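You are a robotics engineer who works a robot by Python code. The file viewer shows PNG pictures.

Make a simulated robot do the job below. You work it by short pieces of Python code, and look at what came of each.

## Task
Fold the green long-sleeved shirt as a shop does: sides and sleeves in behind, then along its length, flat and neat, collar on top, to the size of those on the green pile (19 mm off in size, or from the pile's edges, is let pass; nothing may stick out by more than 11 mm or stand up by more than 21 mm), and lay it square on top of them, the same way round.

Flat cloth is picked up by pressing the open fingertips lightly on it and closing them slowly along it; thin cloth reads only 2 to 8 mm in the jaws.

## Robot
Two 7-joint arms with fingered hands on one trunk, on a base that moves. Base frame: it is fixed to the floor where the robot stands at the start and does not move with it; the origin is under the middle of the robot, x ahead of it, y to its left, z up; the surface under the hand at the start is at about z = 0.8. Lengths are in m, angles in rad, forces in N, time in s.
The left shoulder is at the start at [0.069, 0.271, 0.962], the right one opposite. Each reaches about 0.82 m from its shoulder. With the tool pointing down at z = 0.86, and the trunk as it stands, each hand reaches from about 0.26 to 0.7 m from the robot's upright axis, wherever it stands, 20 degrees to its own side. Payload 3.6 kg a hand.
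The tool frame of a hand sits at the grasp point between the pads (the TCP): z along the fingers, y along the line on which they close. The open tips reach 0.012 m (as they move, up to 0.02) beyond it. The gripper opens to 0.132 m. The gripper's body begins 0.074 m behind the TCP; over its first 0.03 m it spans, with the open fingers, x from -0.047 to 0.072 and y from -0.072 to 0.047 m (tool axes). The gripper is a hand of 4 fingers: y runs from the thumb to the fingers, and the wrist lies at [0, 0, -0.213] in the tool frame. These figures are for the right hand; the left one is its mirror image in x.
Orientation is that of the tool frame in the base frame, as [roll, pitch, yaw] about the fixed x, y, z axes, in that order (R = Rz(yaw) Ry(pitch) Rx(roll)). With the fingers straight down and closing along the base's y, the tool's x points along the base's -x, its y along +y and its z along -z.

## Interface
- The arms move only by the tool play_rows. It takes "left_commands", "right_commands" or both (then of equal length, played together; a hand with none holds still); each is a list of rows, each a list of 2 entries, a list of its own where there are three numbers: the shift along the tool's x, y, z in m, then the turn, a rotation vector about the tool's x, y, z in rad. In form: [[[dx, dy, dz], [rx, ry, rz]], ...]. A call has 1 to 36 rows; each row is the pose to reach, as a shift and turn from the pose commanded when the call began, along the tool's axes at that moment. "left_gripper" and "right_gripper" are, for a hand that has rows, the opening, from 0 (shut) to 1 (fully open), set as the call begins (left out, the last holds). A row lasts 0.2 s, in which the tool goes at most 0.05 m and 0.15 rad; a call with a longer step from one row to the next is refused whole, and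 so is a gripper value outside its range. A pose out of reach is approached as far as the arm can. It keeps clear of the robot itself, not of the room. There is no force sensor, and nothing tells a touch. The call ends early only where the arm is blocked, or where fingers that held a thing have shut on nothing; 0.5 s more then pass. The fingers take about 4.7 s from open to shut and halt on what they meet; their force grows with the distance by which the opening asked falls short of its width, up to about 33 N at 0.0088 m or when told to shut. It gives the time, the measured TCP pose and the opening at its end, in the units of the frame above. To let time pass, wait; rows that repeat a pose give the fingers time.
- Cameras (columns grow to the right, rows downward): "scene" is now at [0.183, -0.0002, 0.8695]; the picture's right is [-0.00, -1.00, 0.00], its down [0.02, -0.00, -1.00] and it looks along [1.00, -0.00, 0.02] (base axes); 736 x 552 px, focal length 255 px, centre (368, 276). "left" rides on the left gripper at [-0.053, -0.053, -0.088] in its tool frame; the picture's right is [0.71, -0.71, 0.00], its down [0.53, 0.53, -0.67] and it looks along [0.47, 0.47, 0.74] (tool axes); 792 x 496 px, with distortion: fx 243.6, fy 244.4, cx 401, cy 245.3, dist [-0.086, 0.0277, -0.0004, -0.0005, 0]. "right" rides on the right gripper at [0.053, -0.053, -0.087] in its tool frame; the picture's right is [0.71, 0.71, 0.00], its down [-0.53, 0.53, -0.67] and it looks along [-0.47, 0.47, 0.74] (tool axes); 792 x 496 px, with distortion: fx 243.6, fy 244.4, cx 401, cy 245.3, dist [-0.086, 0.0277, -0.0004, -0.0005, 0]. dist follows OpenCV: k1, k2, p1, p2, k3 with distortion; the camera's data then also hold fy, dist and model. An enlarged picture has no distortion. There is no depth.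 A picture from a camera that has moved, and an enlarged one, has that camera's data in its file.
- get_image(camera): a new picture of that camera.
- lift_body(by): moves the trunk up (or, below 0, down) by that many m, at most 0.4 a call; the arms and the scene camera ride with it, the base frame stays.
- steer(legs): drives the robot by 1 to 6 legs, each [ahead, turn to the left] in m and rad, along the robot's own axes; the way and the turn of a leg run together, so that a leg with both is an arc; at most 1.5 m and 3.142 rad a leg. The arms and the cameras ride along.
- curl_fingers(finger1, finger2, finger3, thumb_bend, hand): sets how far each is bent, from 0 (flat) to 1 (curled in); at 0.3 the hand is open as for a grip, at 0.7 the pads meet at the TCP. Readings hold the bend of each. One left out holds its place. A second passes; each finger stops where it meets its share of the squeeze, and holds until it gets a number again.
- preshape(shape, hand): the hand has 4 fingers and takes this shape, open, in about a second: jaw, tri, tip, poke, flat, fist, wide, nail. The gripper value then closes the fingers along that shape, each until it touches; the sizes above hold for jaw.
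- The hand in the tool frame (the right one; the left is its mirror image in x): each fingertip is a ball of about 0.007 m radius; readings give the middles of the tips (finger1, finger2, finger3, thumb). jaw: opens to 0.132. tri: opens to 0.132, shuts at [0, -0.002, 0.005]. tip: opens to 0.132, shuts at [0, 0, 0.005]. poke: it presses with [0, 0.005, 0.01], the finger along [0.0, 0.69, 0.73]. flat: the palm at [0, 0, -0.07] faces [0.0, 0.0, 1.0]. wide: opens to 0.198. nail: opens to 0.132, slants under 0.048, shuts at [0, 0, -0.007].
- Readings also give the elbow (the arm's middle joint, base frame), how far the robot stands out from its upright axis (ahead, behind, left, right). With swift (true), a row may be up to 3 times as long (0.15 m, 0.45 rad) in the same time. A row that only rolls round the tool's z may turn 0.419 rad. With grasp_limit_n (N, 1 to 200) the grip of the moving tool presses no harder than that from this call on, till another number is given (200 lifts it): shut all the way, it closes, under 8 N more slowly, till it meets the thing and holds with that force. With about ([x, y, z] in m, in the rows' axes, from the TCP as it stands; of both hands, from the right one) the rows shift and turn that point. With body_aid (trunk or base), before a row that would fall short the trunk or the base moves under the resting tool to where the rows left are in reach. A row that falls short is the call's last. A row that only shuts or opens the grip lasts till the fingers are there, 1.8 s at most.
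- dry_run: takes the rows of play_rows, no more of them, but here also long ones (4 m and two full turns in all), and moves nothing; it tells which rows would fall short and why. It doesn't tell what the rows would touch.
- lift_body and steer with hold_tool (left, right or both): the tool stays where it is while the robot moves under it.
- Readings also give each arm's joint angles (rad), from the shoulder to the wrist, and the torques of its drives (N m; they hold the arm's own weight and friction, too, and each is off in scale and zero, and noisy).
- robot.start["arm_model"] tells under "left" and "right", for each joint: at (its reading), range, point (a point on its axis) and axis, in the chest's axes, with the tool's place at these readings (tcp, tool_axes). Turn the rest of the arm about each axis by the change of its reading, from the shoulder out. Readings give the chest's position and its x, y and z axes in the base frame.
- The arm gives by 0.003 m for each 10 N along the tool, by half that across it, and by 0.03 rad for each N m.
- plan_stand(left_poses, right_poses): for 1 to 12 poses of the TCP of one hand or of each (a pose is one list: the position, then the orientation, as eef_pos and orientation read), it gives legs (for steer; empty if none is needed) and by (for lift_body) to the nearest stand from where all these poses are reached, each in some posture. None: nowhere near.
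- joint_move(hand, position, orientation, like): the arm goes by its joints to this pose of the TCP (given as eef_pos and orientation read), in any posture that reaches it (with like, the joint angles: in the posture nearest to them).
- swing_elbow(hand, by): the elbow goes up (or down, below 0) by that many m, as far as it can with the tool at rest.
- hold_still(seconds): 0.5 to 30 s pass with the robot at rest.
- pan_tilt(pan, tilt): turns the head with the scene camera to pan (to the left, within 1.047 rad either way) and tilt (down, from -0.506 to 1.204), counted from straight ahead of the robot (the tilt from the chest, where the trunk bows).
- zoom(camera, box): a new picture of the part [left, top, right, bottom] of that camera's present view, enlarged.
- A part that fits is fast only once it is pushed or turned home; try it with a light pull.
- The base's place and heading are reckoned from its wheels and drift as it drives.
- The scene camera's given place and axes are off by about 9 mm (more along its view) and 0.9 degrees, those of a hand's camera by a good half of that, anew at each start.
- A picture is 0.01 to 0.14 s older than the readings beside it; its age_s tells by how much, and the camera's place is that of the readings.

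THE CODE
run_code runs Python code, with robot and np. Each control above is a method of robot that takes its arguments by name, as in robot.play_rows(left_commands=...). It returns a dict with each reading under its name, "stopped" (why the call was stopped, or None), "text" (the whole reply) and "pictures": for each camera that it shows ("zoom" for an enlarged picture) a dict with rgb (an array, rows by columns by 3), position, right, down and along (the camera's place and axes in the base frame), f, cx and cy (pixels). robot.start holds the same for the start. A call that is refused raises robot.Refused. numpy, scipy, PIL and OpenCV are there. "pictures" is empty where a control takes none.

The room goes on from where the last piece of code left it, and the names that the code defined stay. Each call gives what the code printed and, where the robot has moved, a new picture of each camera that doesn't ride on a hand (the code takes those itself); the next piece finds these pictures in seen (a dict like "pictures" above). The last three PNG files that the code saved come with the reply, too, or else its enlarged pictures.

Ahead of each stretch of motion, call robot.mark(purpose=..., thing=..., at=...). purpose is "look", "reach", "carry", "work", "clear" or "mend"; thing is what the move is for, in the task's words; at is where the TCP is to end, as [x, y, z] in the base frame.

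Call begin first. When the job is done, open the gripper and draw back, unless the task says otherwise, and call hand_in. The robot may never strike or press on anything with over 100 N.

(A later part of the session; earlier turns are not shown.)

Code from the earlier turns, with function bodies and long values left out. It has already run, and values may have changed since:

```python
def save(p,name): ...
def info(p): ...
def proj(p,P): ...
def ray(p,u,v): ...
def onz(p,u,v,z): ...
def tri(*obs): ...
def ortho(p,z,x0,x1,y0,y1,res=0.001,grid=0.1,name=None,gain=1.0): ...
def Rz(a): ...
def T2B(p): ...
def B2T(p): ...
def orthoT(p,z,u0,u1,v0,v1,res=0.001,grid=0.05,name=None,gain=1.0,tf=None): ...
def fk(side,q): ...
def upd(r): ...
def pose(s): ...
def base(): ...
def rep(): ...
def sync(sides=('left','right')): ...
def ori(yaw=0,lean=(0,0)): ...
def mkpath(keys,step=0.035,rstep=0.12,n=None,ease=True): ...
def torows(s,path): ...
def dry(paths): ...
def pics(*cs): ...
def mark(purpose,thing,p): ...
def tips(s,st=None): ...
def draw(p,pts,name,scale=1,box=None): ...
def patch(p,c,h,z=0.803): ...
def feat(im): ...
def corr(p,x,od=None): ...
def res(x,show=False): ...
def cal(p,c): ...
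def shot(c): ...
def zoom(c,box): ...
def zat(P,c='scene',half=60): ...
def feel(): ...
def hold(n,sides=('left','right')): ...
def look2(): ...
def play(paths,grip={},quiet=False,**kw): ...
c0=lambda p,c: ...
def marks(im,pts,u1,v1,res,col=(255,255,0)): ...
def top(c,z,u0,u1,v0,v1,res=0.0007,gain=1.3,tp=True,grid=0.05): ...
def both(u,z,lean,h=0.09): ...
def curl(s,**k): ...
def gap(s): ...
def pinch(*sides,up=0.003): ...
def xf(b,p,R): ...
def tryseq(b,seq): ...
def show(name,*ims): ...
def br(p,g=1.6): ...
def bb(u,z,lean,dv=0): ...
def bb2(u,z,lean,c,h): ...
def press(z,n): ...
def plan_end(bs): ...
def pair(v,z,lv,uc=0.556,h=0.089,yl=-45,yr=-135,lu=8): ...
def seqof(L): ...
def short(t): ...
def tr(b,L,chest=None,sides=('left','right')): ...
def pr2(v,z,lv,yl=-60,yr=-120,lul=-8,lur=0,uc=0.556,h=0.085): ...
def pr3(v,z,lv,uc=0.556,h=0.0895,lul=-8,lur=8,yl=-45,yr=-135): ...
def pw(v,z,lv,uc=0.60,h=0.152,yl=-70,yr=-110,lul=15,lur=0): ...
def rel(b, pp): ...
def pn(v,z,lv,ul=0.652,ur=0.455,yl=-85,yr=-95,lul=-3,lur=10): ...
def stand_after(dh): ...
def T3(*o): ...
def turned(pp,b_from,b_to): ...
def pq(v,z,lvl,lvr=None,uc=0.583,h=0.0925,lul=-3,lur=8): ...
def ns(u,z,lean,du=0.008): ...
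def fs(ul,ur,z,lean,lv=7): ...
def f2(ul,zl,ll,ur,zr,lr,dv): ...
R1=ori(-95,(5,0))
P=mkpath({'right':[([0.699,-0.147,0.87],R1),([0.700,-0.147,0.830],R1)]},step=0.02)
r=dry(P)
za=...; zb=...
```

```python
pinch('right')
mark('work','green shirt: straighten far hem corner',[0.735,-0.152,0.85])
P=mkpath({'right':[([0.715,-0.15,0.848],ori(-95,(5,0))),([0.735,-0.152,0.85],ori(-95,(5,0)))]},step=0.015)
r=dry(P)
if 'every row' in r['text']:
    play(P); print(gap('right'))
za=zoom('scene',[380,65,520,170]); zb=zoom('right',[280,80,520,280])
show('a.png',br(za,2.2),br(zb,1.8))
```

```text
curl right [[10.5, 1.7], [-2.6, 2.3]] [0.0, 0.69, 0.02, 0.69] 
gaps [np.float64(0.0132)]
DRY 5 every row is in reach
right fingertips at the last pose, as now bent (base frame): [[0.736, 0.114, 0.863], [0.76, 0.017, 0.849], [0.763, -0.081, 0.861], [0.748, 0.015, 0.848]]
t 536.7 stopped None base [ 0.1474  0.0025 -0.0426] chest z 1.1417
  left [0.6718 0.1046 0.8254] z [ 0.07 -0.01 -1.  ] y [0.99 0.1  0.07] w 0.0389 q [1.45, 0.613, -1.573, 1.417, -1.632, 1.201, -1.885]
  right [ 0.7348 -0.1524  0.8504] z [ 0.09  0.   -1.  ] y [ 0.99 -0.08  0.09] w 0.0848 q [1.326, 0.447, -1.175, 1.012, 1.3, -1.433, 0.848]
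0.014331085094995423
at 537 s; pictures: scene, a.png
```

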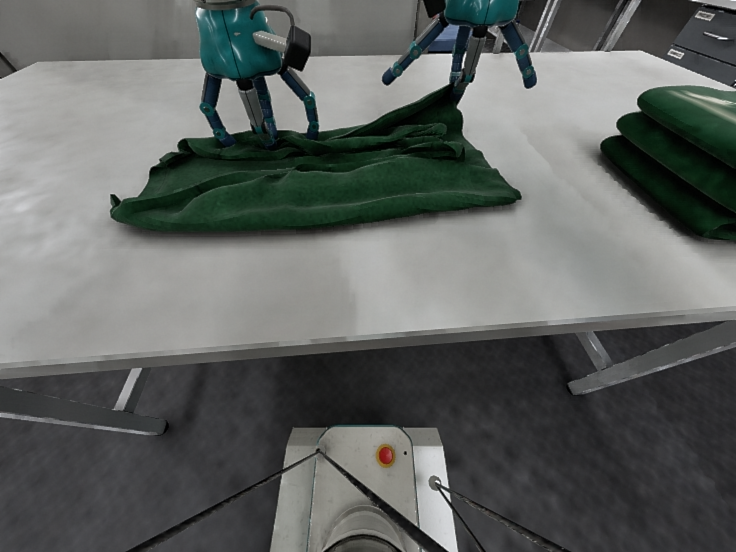

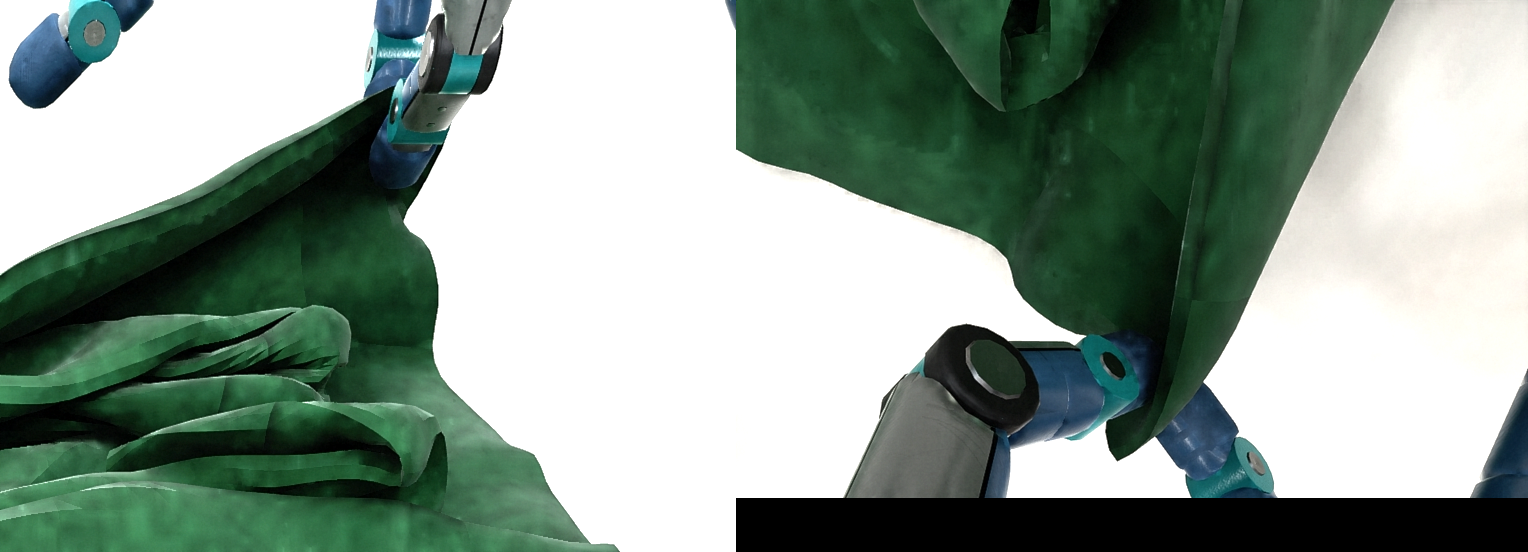

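```python
mark('work','green shirt: fold far hem corner in',[0.668,-0.158,0.826])
P=mkpath({'right':[([0.758,-0.15,0.834],ori(-95,(5,0))),([0.738,-0.152,0.846],ori(-95,(15,0))),([0.70,-0.155,0.846],ori(-93,(30,0))),([0.668,-0.158,0.828],ori(-92,(38,0)))]},step=0.014,rstep=0.09)
r=dry(P)
if 'every row' in r['text']:
    play(P); print(gap('right'))
za=zoom('scene',[380,75,520,180]); zb=zoom('right',[250,60,550,300])
show('a.png',br(za,2.2),br(zb,1.8))
```

```text
DRY 12 every row is in reach
right fingertips at the last pose, as now bent (base frame): [[0.66, 0.09, 0.84], [0.696, -0.003, 0.832], [0.699, -0.103, 0.835], [0.685, -0.005, 0.824]]
t 539.4 stopped None base [ 0.1474  0.0025 -0.0426] chest z 1.1413
  left [0.6717 0.1046 0.8256] z [ 0.07 -0.   -1.  ] y [0.99 0.1  0.07] w 0.0389 q [1.452, 0.613, -1.573, 1.417, -1.632, 1.203, -1.887]
  right [ 0.668  -0.1588  0.8285] z [ 0.62 -0.   -0.79] y [ 0.79 -0.04  0.62] w 0.0848 q [1.112, 0.723, -1.346, 1.866, 0.532, -1.3, 1.518]
0.014071247279470287
at 539 s; pictures: scene, a.png
```

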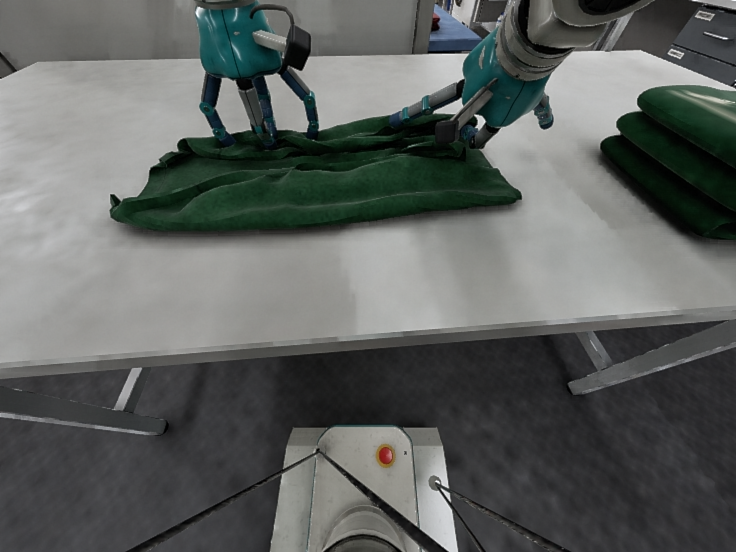

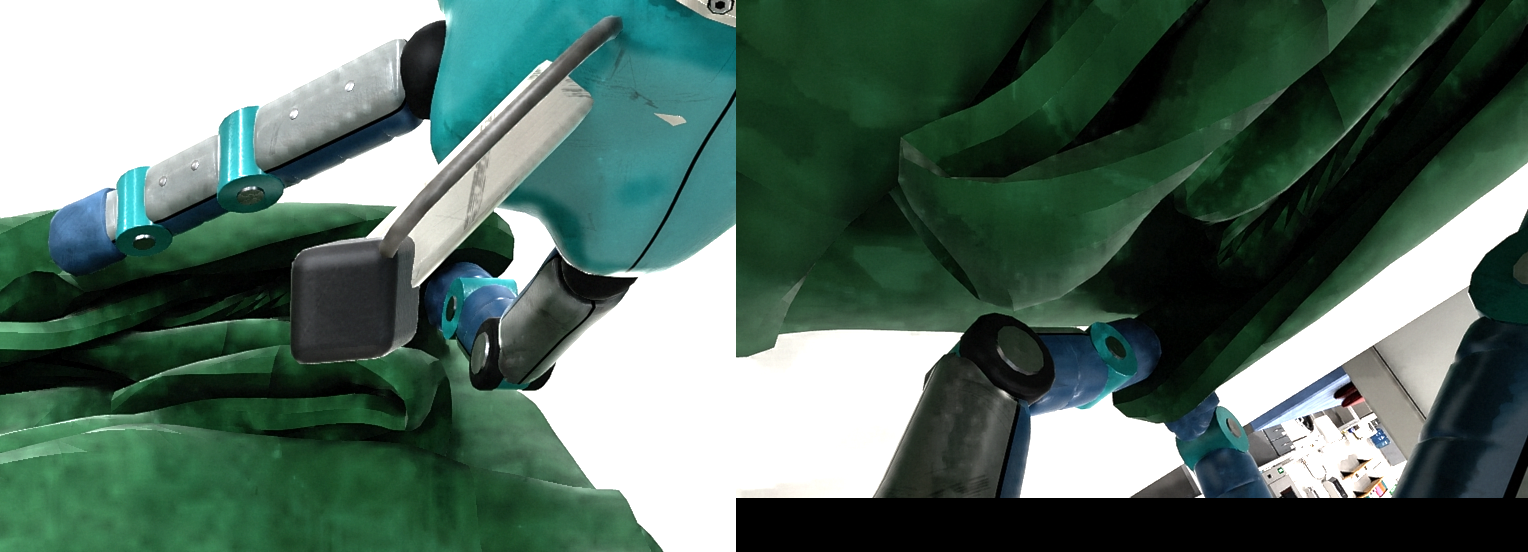

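```python
mark('clear','green shirt: far hem corner',[0.64,-0.15,0.93])
curl('right',thumb_bend=0.6,finger2=0.69)
P=mkpath({'right':[([0.667,-0.158,0.821],ori(-92,(12,0))),([0.665,-0.158,0.85],ori(-92,(3,0))),([0.66,-0.15,0.93],ori(-90,(0,0)))]},step=0.02,rstep=0.11)
r=dry(P)
if 'every row' in r['text']:
    play(P)
za=zoom('scene',[310,70,530,235]); prr=shot('right')
show('a.png',br(za,2.2),br(prr,1.6))
show('c.png',top(prr,0.815,0.45,0.80,-0.25,0.10,res=0.0005,gain=1.8))
```

```text
curl right [[8.1, 5.3], [-22.9, 6.0]] [0.0, 0.69, 0.02, 0.61] 
DRY 12 every row is in reach
right fingertips at the last pose, as now bent (base frame): [[0.655, 0.098, 0.942], [0.684, 0.003, 0.925], [0.699, -0.094, 0.941], [0.654, -0.004, 0.924]]
t 543.2 stopped None base [ 0.1474  0.0025 -0.0426] chest z 1.1412
  left [0.6717 0.1046 0.8255] z [ 0.07 -0.01 -1.  ] y [0.99 0.1  0.07] w 0.0389 q [1.452, 0.614, -1.571, 1.417, -1.632, 1.203, -1.885]
  right [ 0.66   -0.1501  0.9302] z [ 0.01  0.   -1.  ] y [ 1.   -0.    0.01] w 0.0878 q [1.391, 0.641, -1.145, 1.438, 1.468, -1.623, 1.011]
at 543 s; pictures: scene, a.png, c.png
```

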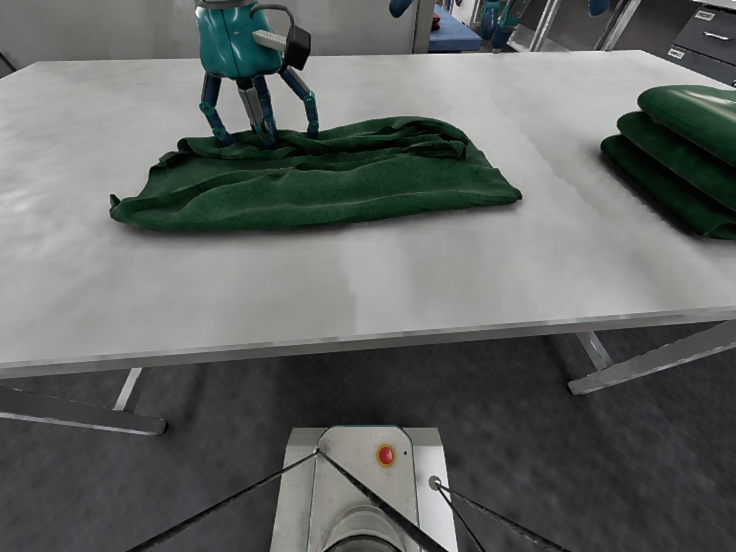

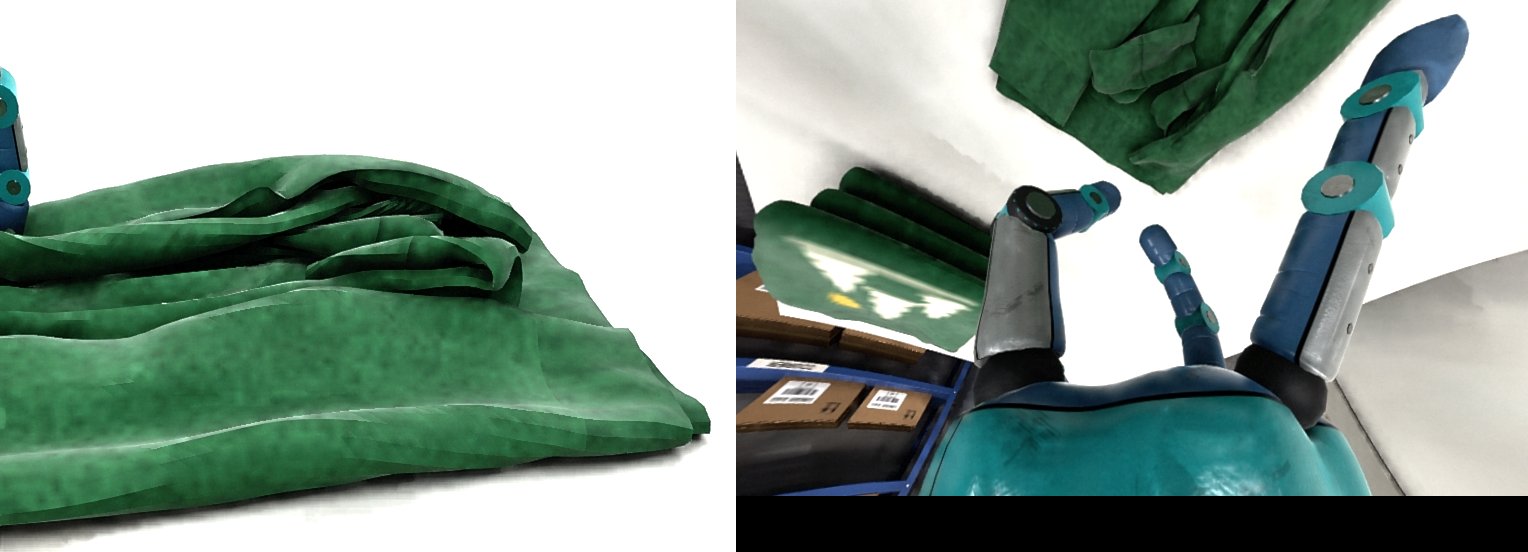

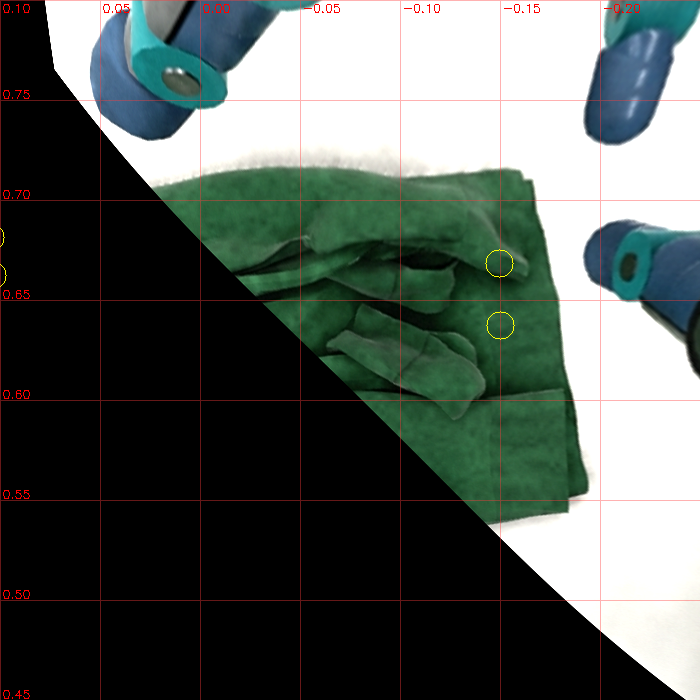

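```python
mark('reach','green shirt: far shoulder',[0.665,0.225,0.92])
P=mkpath({'left':[([0.672,0.108,0.87],ori(-84,(4,0))),([0.665,0.225,0.92],ori(-85,(0,0)))]},step=0.03)
r=dry(P)
if 'every row' in r['text']:
    play(P)
ps=shot('scene'); pl=shot('left'); prr=shot('right')
za=zoom('scene',[100,80,320,245])
show('a.png',br(za,2.2),br(pl,1.6))
show('c.png',top(pl,0.815,0.45,0.80,-0.05,0.32,res=0.0005,gain=1.8))
```

```text
DRY 8 every row is in reach
left fingertips at the last pose, as now bent (base frame): [[0.614, 0.318, 0.915], [0.606, 0.371, 0.915], [0.581, 0.418, 0.915], [0.588, 0.365, 0.915]]
t 545.2 stopped None base [ 0.1474  0.0025 -0.0426] chest z 1.1412
  left [0.6651 0.2253 0.9195] z [ 0. -0. -1.] y [1.   0.09 0.  ] w 0.0389 q [1.504, 0.991, -1.478, 1.606, -1.457, 1.363, -2.11]
  right [ 0.66   -0.15    0.9305] z [ 0.01  0.   -1.  ] y [ 1.   -0.    0.01] w 0.0878 q [1.393, 0.641, -1.145, 1.44, 1.468, -1.623, 1.012]
at 545 s; pictures: scene, a.png, c.png
```

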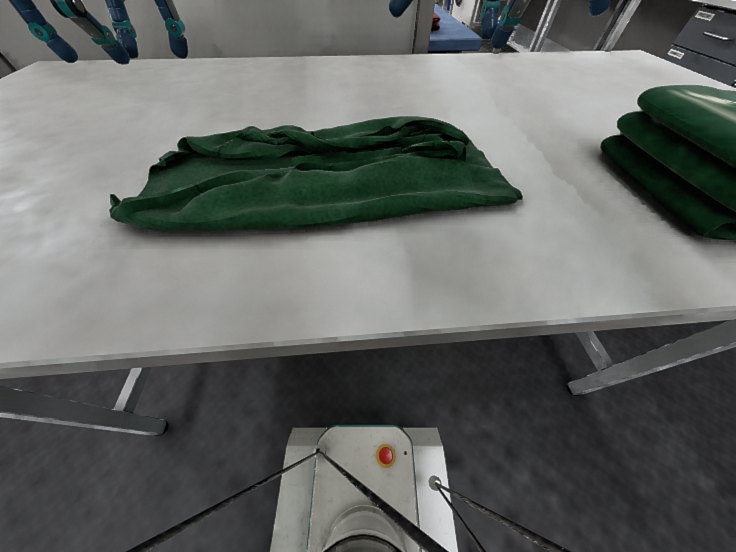

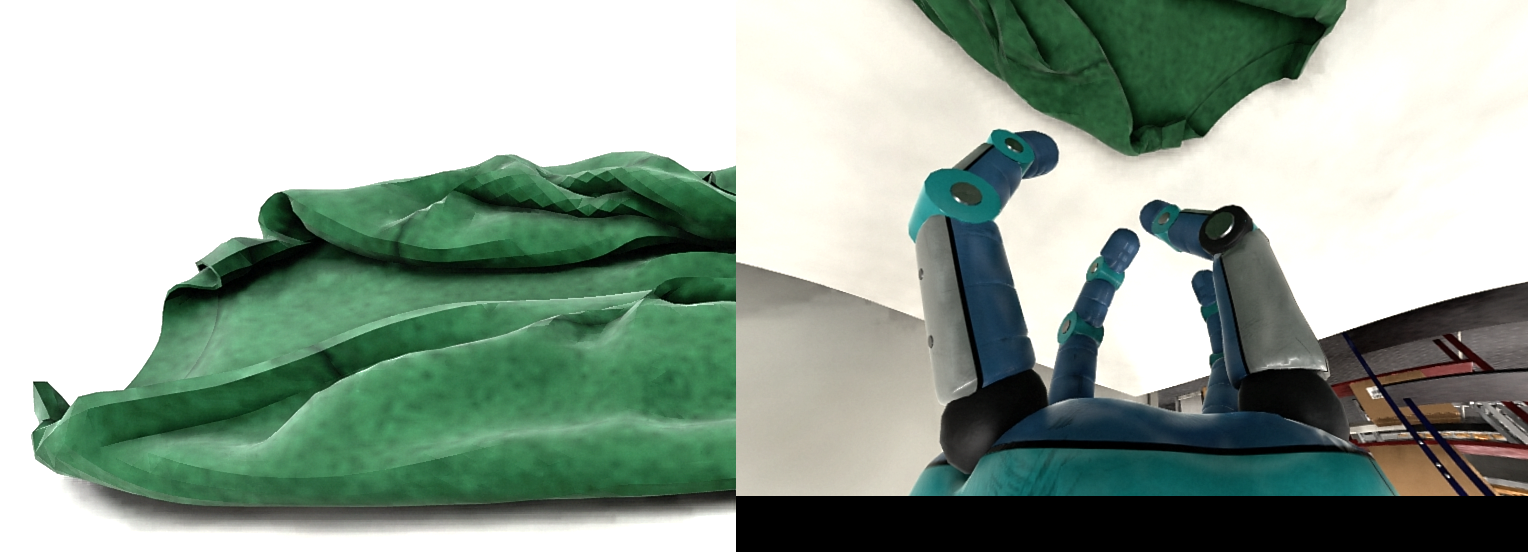

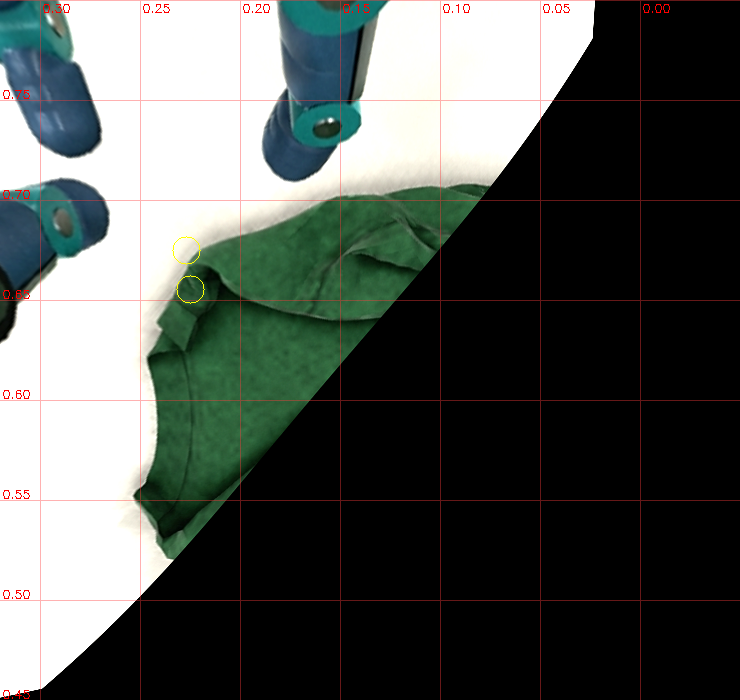

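```python
za=zoom('scene',[135,125,215,185]); zb=zoom('left',[360,80,500,175])
show('a.png',br(za,2.6),br(zb,2.0))
```

```text
at 545 s; pictures: a.png
```

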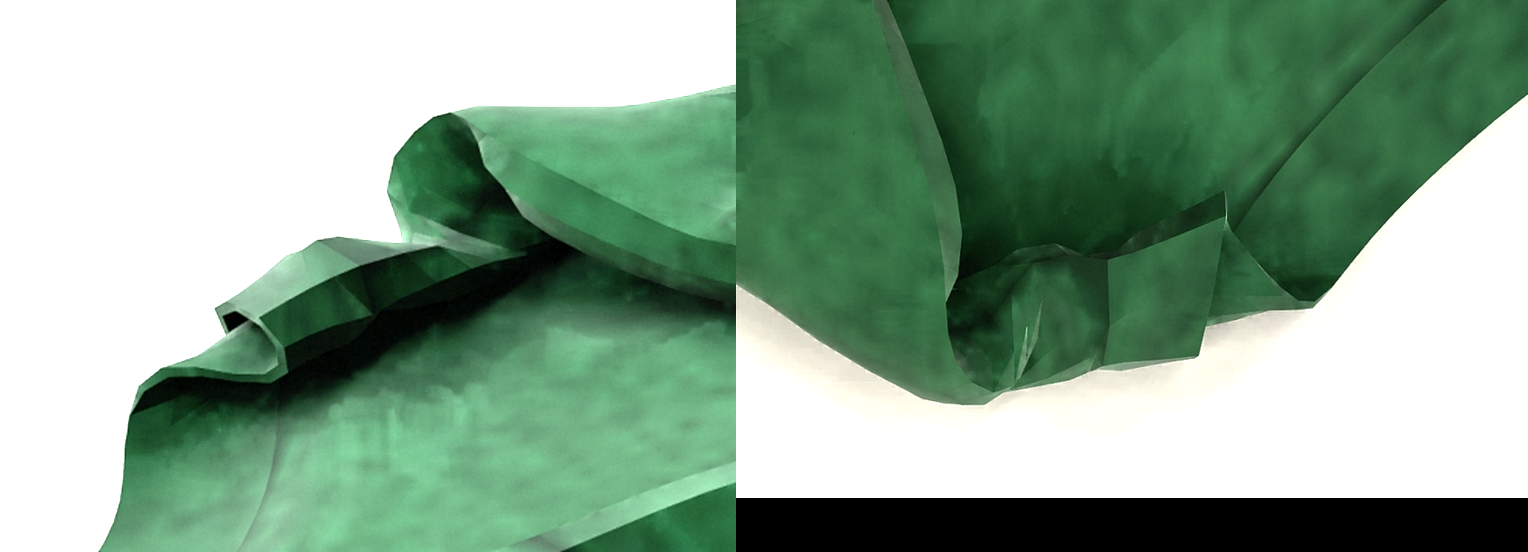

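```python
mark('work','green shirt: smooth the collar tip',[0.63,0.275,0.822])
curl('left',finger1=0.0,finger3=0.0)
R1=ori(-85,(0,0))
P=mkpath({'left':[([0.628,0.198,0.86],R1),([0.626,0.198,0.8185],R1)]},step=0.025)
r=dry(P)
if 'every row' in r['text']:
    play(P,quiet=True)
    P=mkpath({'left':[([0.629,0.24,0.818],R1),([0.632,0.275,0.8175],R1),([0.632,0.285,0.83],R1),([0.64,0.26,0.90],R1)]},step=0.015)
    play(P)
za=zoom('scene',[90,110,250,230]); pl=shot('left')
show('a.png',br(za,2.4),br(pl,1.6))
show('c.png',top(pl,0.815,0.45,0.80,-0.05,0.32,res=0.0005,gain=1.8))
```

```text
curl left [[9.9, 4.7], [-9.6, 5.0]] [0.09, 0.68, 0.09, 0.68] 
DRY 7 every row is in reach
left fingertips at the last pose, as now bent (base frame): [[0.594, 0.244, 0.827], [0.575, 0.336, 0.814], [0.537, 0.422, 0.826], [0.556, 0.33, 0.814]]
t 551.2 stopped None base [ 0.1474  0.0025 -0.0426] chest z 1.1413
  left [0.6402 0.2602 0.8998] z [-0. -0. -1.] y [ 1.    0.09 -0.  ] w 0.0851 q [1.47, 1.108, -1.525, 1.733, -1.485, 1.293, -2.107]
  right [ 0.66   -0.1501  0.9305] z [ 0.01  0.   -1.  ] y [ 1.   -0.    0.01] w 0.0878 q [1.393, 0.641, -1.147, 1.44, 1.468, -1.623, 1.012]
at 551 s; pictures: scene, a.png, c.png
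```

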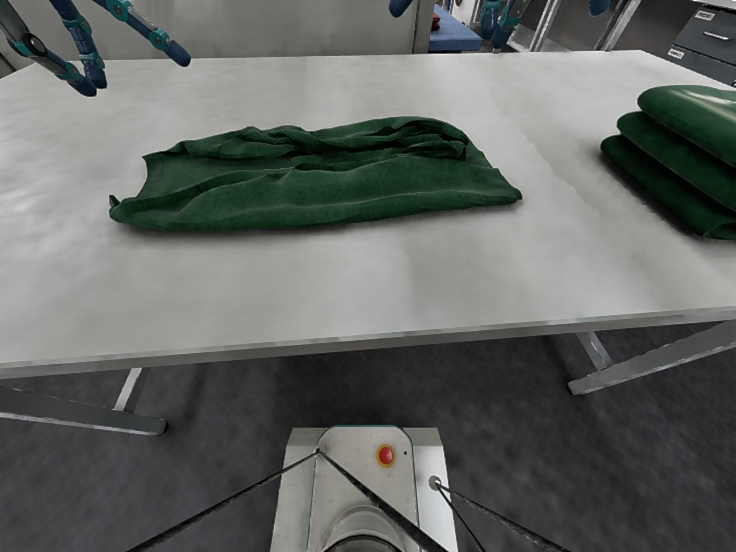

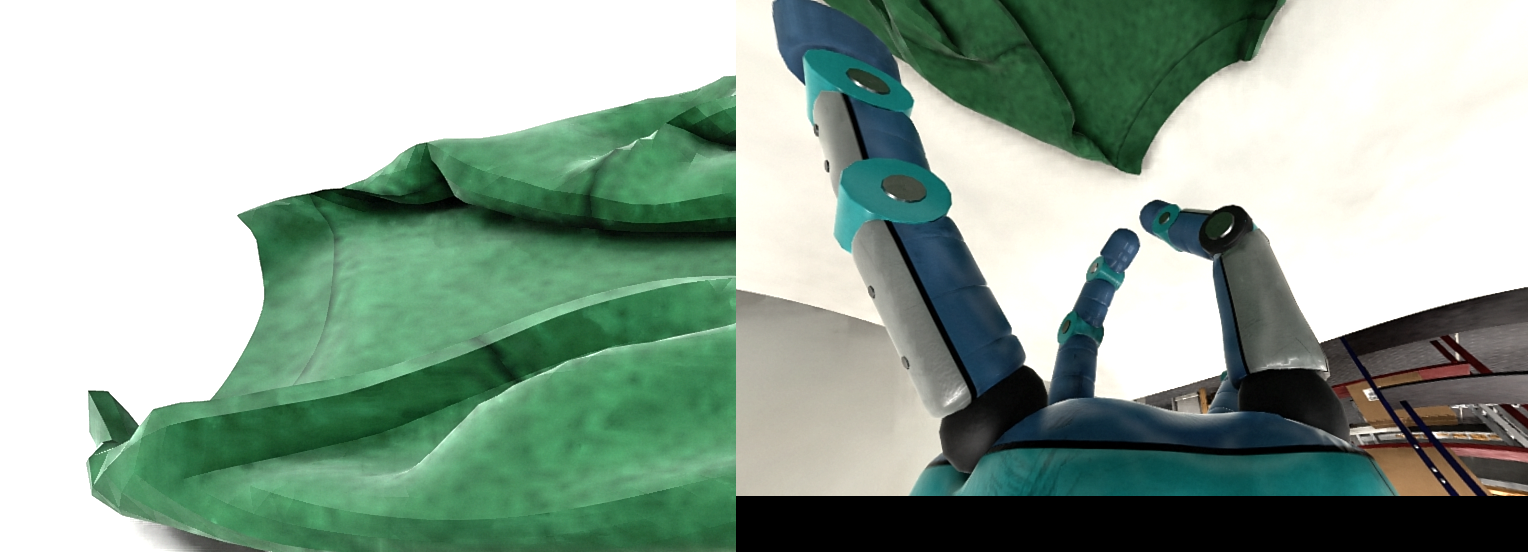

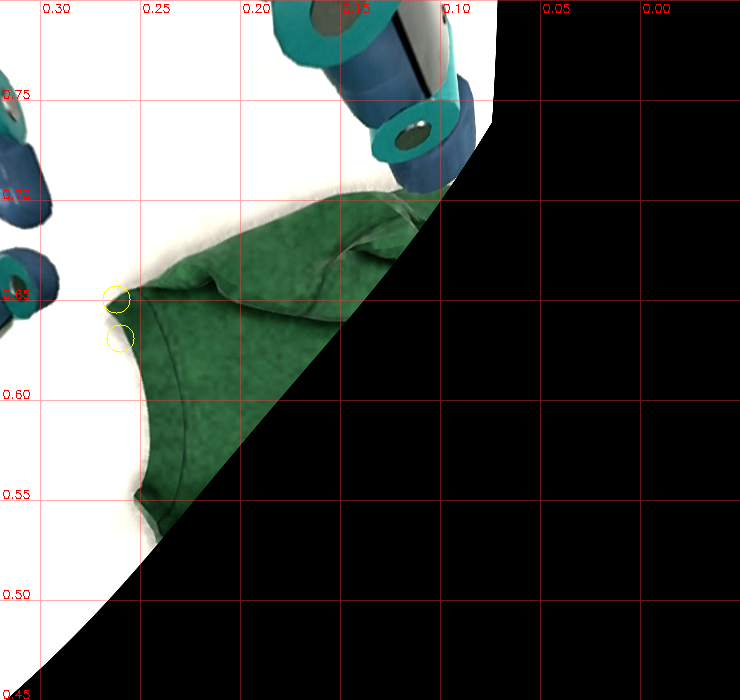

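```python
mark('reach','green shirt: far shoulder flap',[0.647,0.178,0.819])
curl('left',finger2=0.62,thumb_bend=0.62)
R1=ori(-75,(5,0))
P=mkpath({'left':[([0.646,0.185,0.865],R1),([0.647,0.178,0.8195],R1)]},step=0.025)
r=dry(P)
if 'every row' in r['text']:
    play(P); feel()
za=zoom('scene',[130,100,290,220]); zb=zoom('left',[280,110,560,320])
show('a.png',br(za,2.4),br(zb,1.8))
```

```text
curl left [[18.7, 5.4], [-20.7, 5.1]] [0.0, 0.62, 0.01, 0.62] 
DRY 7 every row is in reach
left fingertips at the last pose, as now bent (base frame): [[0.636, 0.231, 0.834], [0.608, 0.327, 0.816], [0.544, 0.404, 0.828], [0.574, 0.309, 0.813]]
t 553.9 stopped None base [ 0.1474  0.0025 -0.0426] chest z 1.1413
  left [0.6469 0.1776 0.8194] z [ 0.08  0.   -1.  ] y [0.96 0.26 0.08] w 0.0865 q [1.389, 0.841, -1.58, 1.656, -1.712, 1.166, -1.707]
  right [ 0.6599 -0.15    0.9306] z [ 0.01  0.   -1.  ] y [ 1.   -0.    0.01] w 0.0878 q [1.393, 0.641, -1.145, 1.44, 1.468, -1.623, 1.012]
  left cmd [0.647  0.178  0.8195] err [-0.1 -0.4 -0.1] tips [[18.7, 5.4], [-20.7, 5.1]] w 0.0865 tq [13.19, 4.38, 5.44, 0.08]
  right cmd [ 0.66 -0.15  0.93] err [-0.1 -0.   0.6] tips [[8.1, 5.3], [-22.6, 5.2]] w 0.0878 tq [19.41, 4.15, 4.57, -0.13]
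at 554 s; pictures: scene, a.png
```

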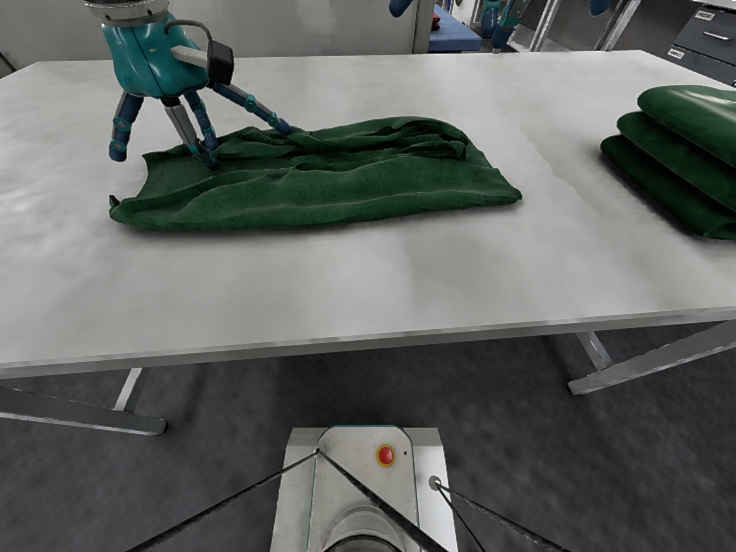

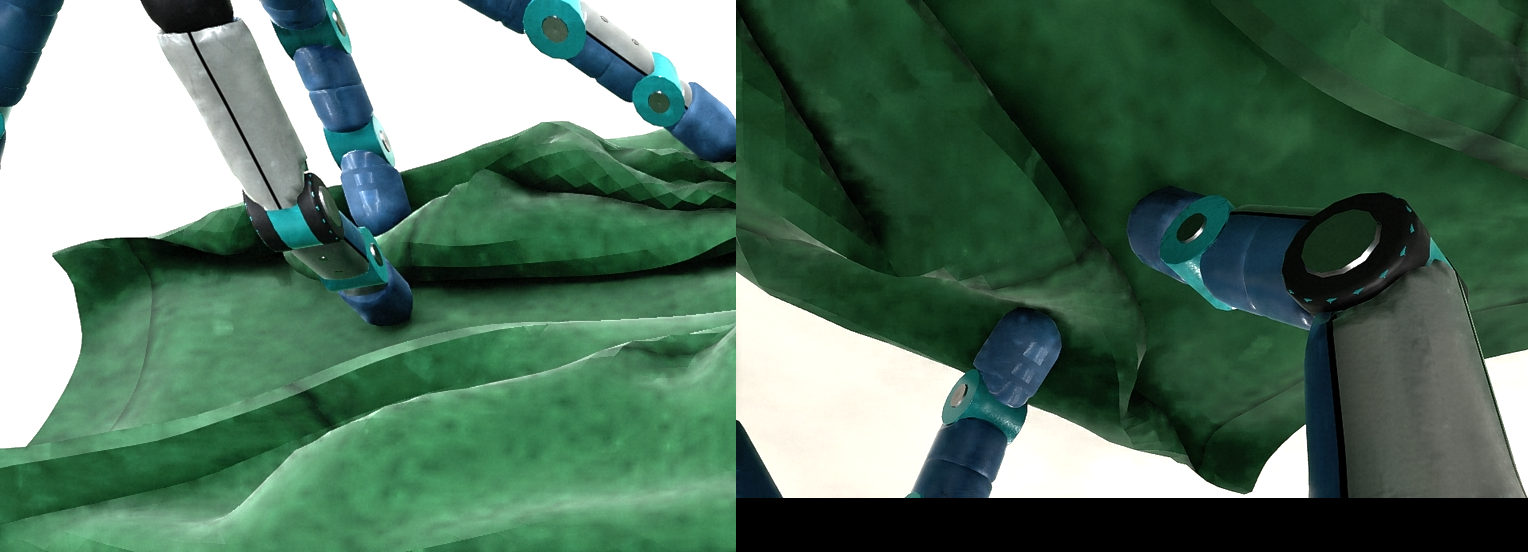

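```python
pinch('left')
mark('work','green shirt: square the far shoulder',[0.674,0.208,0.824])
P=mkpath({'left':[([0.662,0.192,0.832],ori(-80,(10,0))),([0.678,0.208,0.826],ori(-85,(18,0)))]},step=0.012)
r=dry(P)
if 'every row' in r['text']:
    play(P); print(gap('left'))
za=zoom('scene',[110,90,310,240]); pl=shot('left')
show('a.png',br(za,2.4),br(pl,1.8))
show('c.png',top(pl,0.815,0.45,0.80,-0.05,0.32,res=0.0005,gain=1.8))
```

```text
curl left [[10.3, 3.5], [-3.8, 1.8]] [0.0, 0.69, 0.01, 0.68] 
gaps [np.float64(0.0143)]
DRY 6 every row is in reach
left fingertips at the last pose, as now bent (base frame): [[0.64, 0.26, 0.84], [0.624, 0.357, 0.826], [0.581, 0.447, 0.834], [0.612, 0.353, 0.823]]
t 556.5 stopped None base [ 0.1474  0.0025 -0.0426] chest z 1.1417
  left [0.6783 0.208  0.8257] z [ 0.31 -0.   -0.95] y [0.95 0.08 0.31] w 0.0842 q [1.398, 0.939, -1.642, 1.756, -1.97, 1.033, -1.749]
  right [ 0.6599 -0.1499  0.9306] z [ 0.01  0.   -1.  ] y [ 1.   -0.    0.01] w 0.0878 q [1.393, 0.641, -1.147, 1.44, 1.468, -1.621, 1.012]
0.014281106399715674
at 557 s; pictures: scene, a.png, c.png
```

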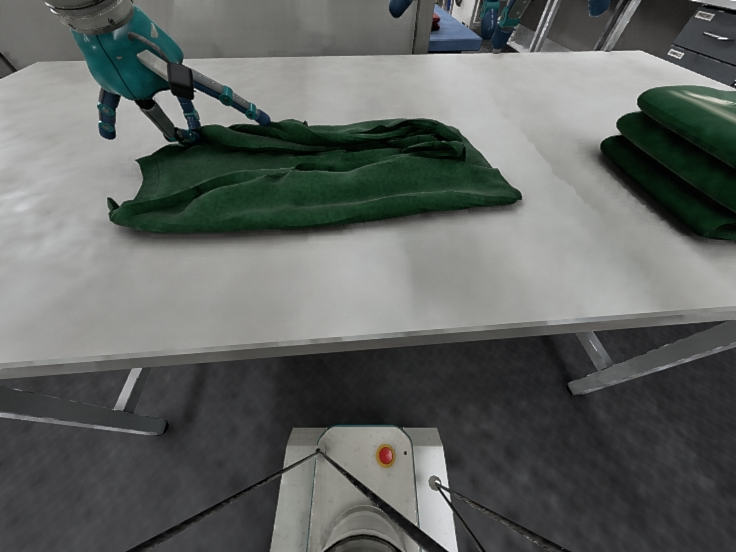

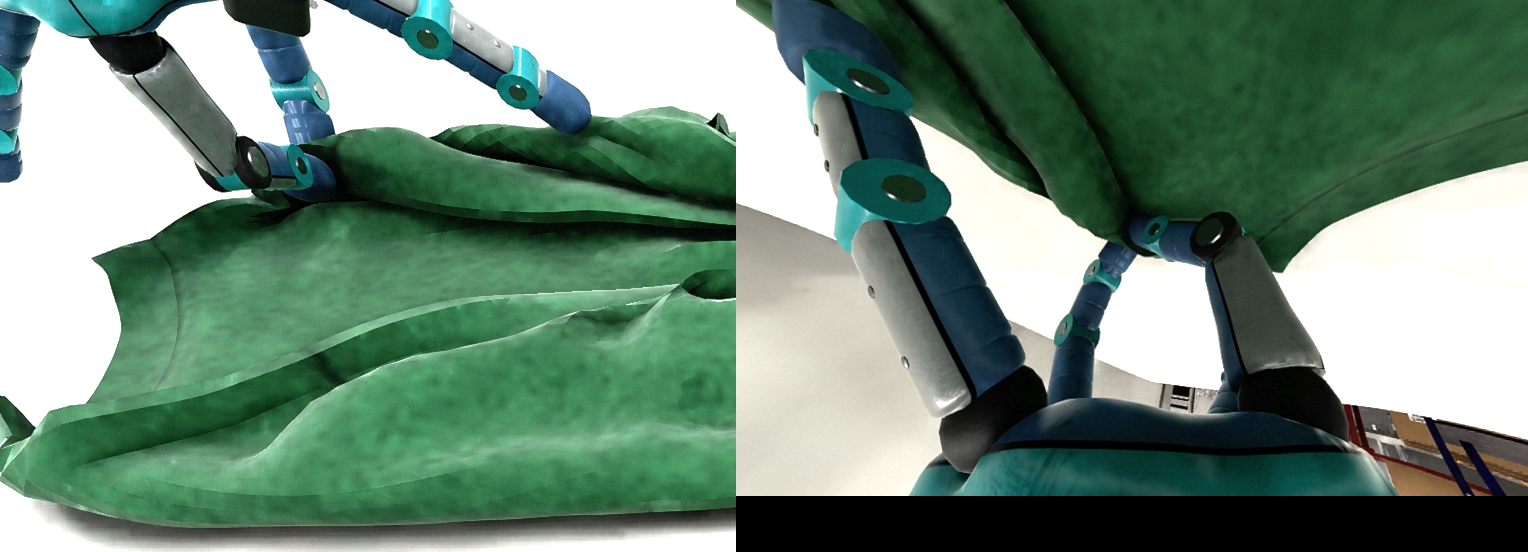

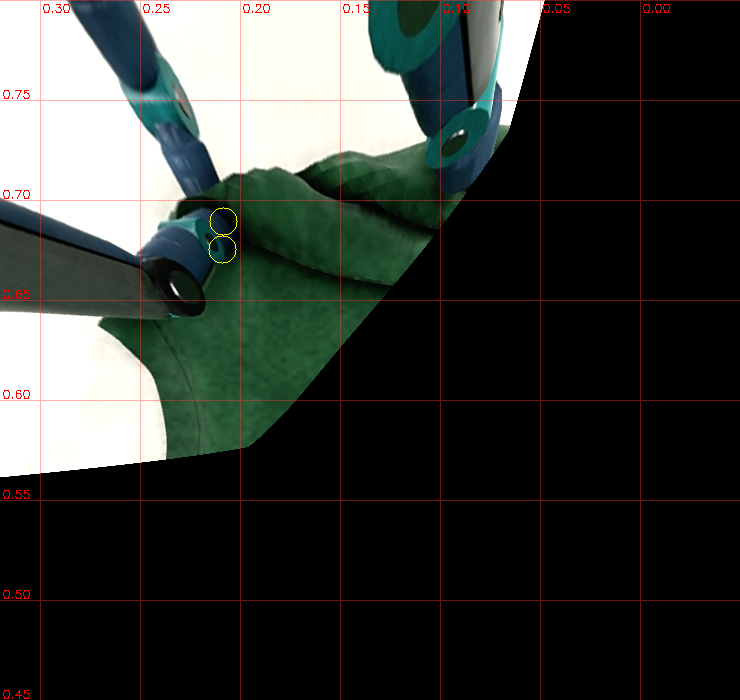

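```python
P=mkpath({'left':[([0.666,0.208,0.8215],ori(-85,(24,0)))]},step=0.006,rstep=0.05)
play(P,quiet=True)
mark('clear','green shirt: far shoulder flap',[0.65,0.17,0.93])
curl('left',thumb_bend=0.61,finger2=0.69)
P=mkpath({'left':[([0.663,0.208,0.820],ori(-85,(8,0))),([0.662,0.206,0.85],ori(-85,(3,0))),([0.65,0.16,0.94],ori(-85,(0,0)))]},step=0.025,rstep=0.11)
play(P)
ps=shot('scene'); za=zoom('scene',[95,80,335,260]); pl=shot('left'); prr=shot('right')
show('a.png',br(za,2.2),br(pl,1.6))
show('c.png',top(pl,0.815,0.45,0.80,-0.10,0.32,res=0.0005,gain=1.8),top(prr,0.815,0.45,0.80,-0.25,0.10,res=0.0005,gain=1.8))
```

```text
curl left [[7.7, 6.2], [-18.9, 4.6]] [0.0, 0.69, 0.01, 0.61] 
t 561.3 stopped None base [ 0.1474  0.0025 -0.0426] chest z 1.1417
  left [0.6496 0.1604 0.9397] z [-0. -0. -1.] y [ 1.    0.08 -0.  ] w 0.0868 q [1.6, 0.874, -1.501, 1.627, -1.421, 1.379, -1.965]
  right [ 0.66   -0.15    0.9305] z [ 0.01  0.   -1.  ] y [ 1.   -0.    0.01] w 0.0878 q [1.393, 0.641, -1.147, 1.44, 1.468, -1.621, 1.012]
at 561 s; pictures: scene, a.png, c.png
```

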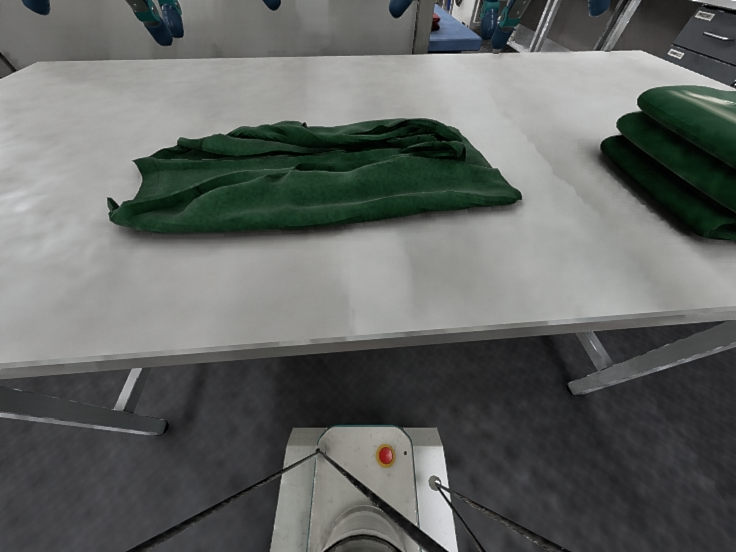

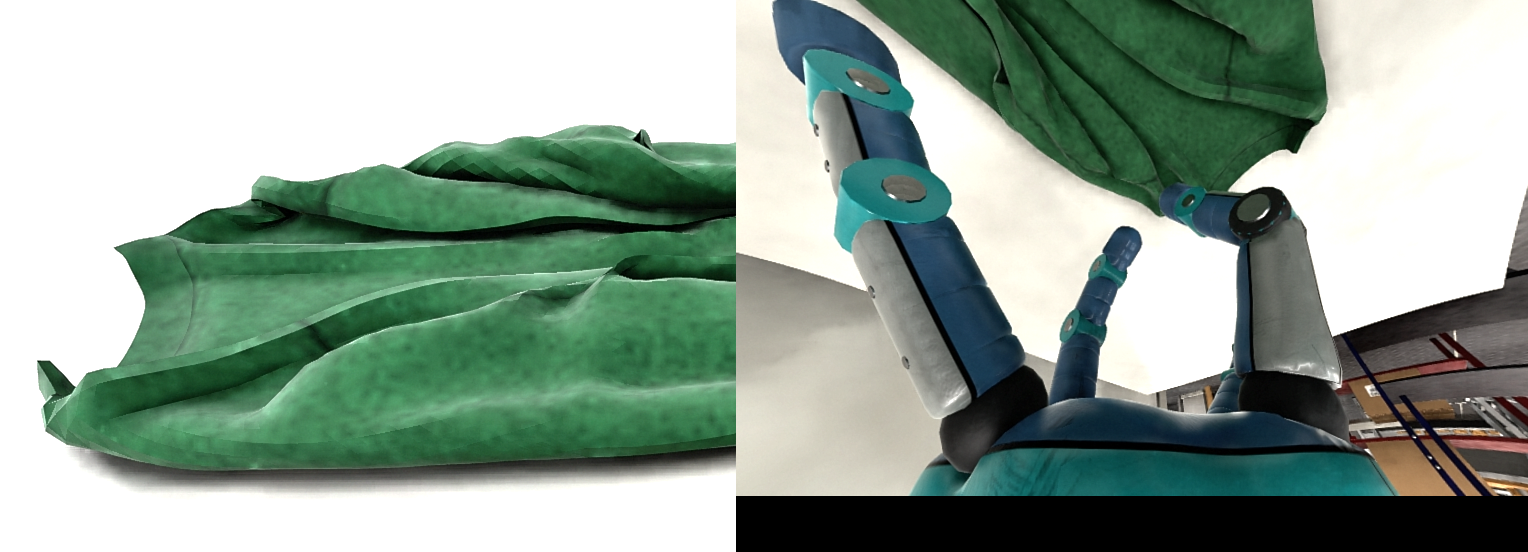

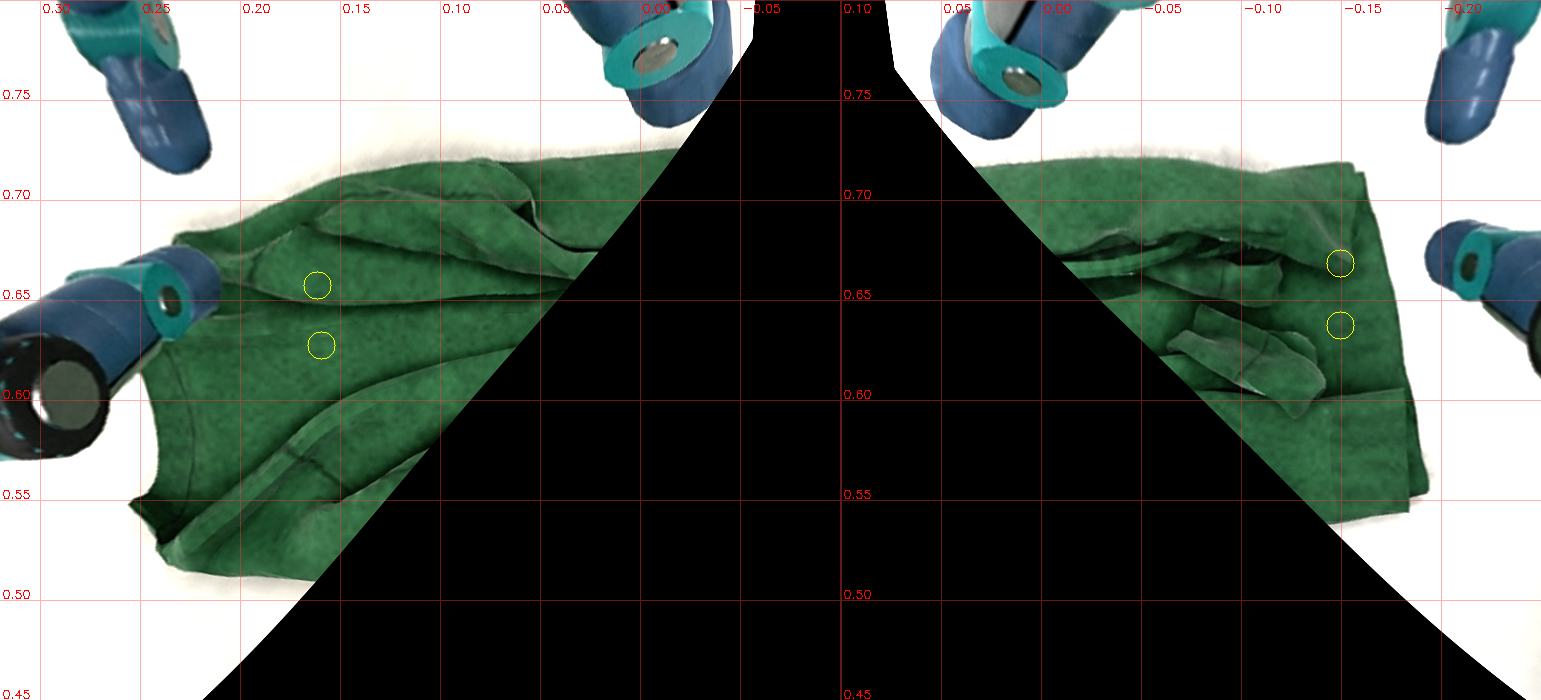

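```python
mark('reach','green shirt: far flap at the armpit',[0.688,0.045,0.829])
curl('left',finger2=0.61,thumb_bend=0.61)
R1=ori(-88,(8,0))
# right hand moves aside toward the hem to leave room
P=mkpath({'left':[([0.685,0.055,0.885],R1),([0.688,0.045,0.829],R1)],'right':[([0.655,-0.19,0.935],ori(-90,(0,0))),([0.65,-0.20,0.935],ori(-90,(0,0)))]},step=0.03)
r=dry(P)
if 'every row' in r['text']:
    play(P); feel()
za=zoom('scene',[220,80,400,215]); zb=zoom('left',[250,60,570,320])
show('a.png',br(za,2.4),br(zb,1.8))
```

```text
curl left [[21.1, 5.2], [-22.2, 4.6]] [0.0, 0.61, 0.01, 0.61] 
DRY 8 every row is in reach
left fingertips at the last pose, as now bent (base frame): [[0.684, 0.102, 0.842], [0.681, 0.203, 0.827], [0.634, 0.292, 0.84], [0.64, 0.192, 0.821]]
right fingertips at the last pose, as now bent (base frame): [[0.656, 0.047, 0.947], [0.686, -0.048, 0.93], [0.7, -0.145, 0.946], [0.656, -0.055, 0.93]]
t 564.3 stopped None base [ 0.1474  0.0025 -0.0426] chest z 1.1414
  left [0.6876 0.0448 0.8288] z [ 0.14 -0.   -0.99] y [0.99 0.04 0.14] w 0.0871 q [1.518, 0.442, -1.614, 1.269, -1.637, 1.168, -1.901]
  right [ 0.65   -0.2     0.9354] z [ 0. -0. -1.] y [ 1. -0.  0.] w 0.0878 q [1.361, 0.787, -1.143, 1.545, 1.504, -1.618, 0.974]
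  left cmd [0.688 0.045 0.829] err [-0.4 -0.2 -0.2] tips [[21.1, 5.2], [-22.2, 4.6]] w 0.0871 tq [15.3, 4.93, 5.47, -0.28]
  right cmd [ 0.65  -0.2    0.935] err [0.  0.  0.4] tips [[8.1, 5.3], [-22.6, 5.2]] w 0.0878 tq [18.76, 3.99, 4.6, -0.35]
at 564 s; pictures: scene, a.png
```

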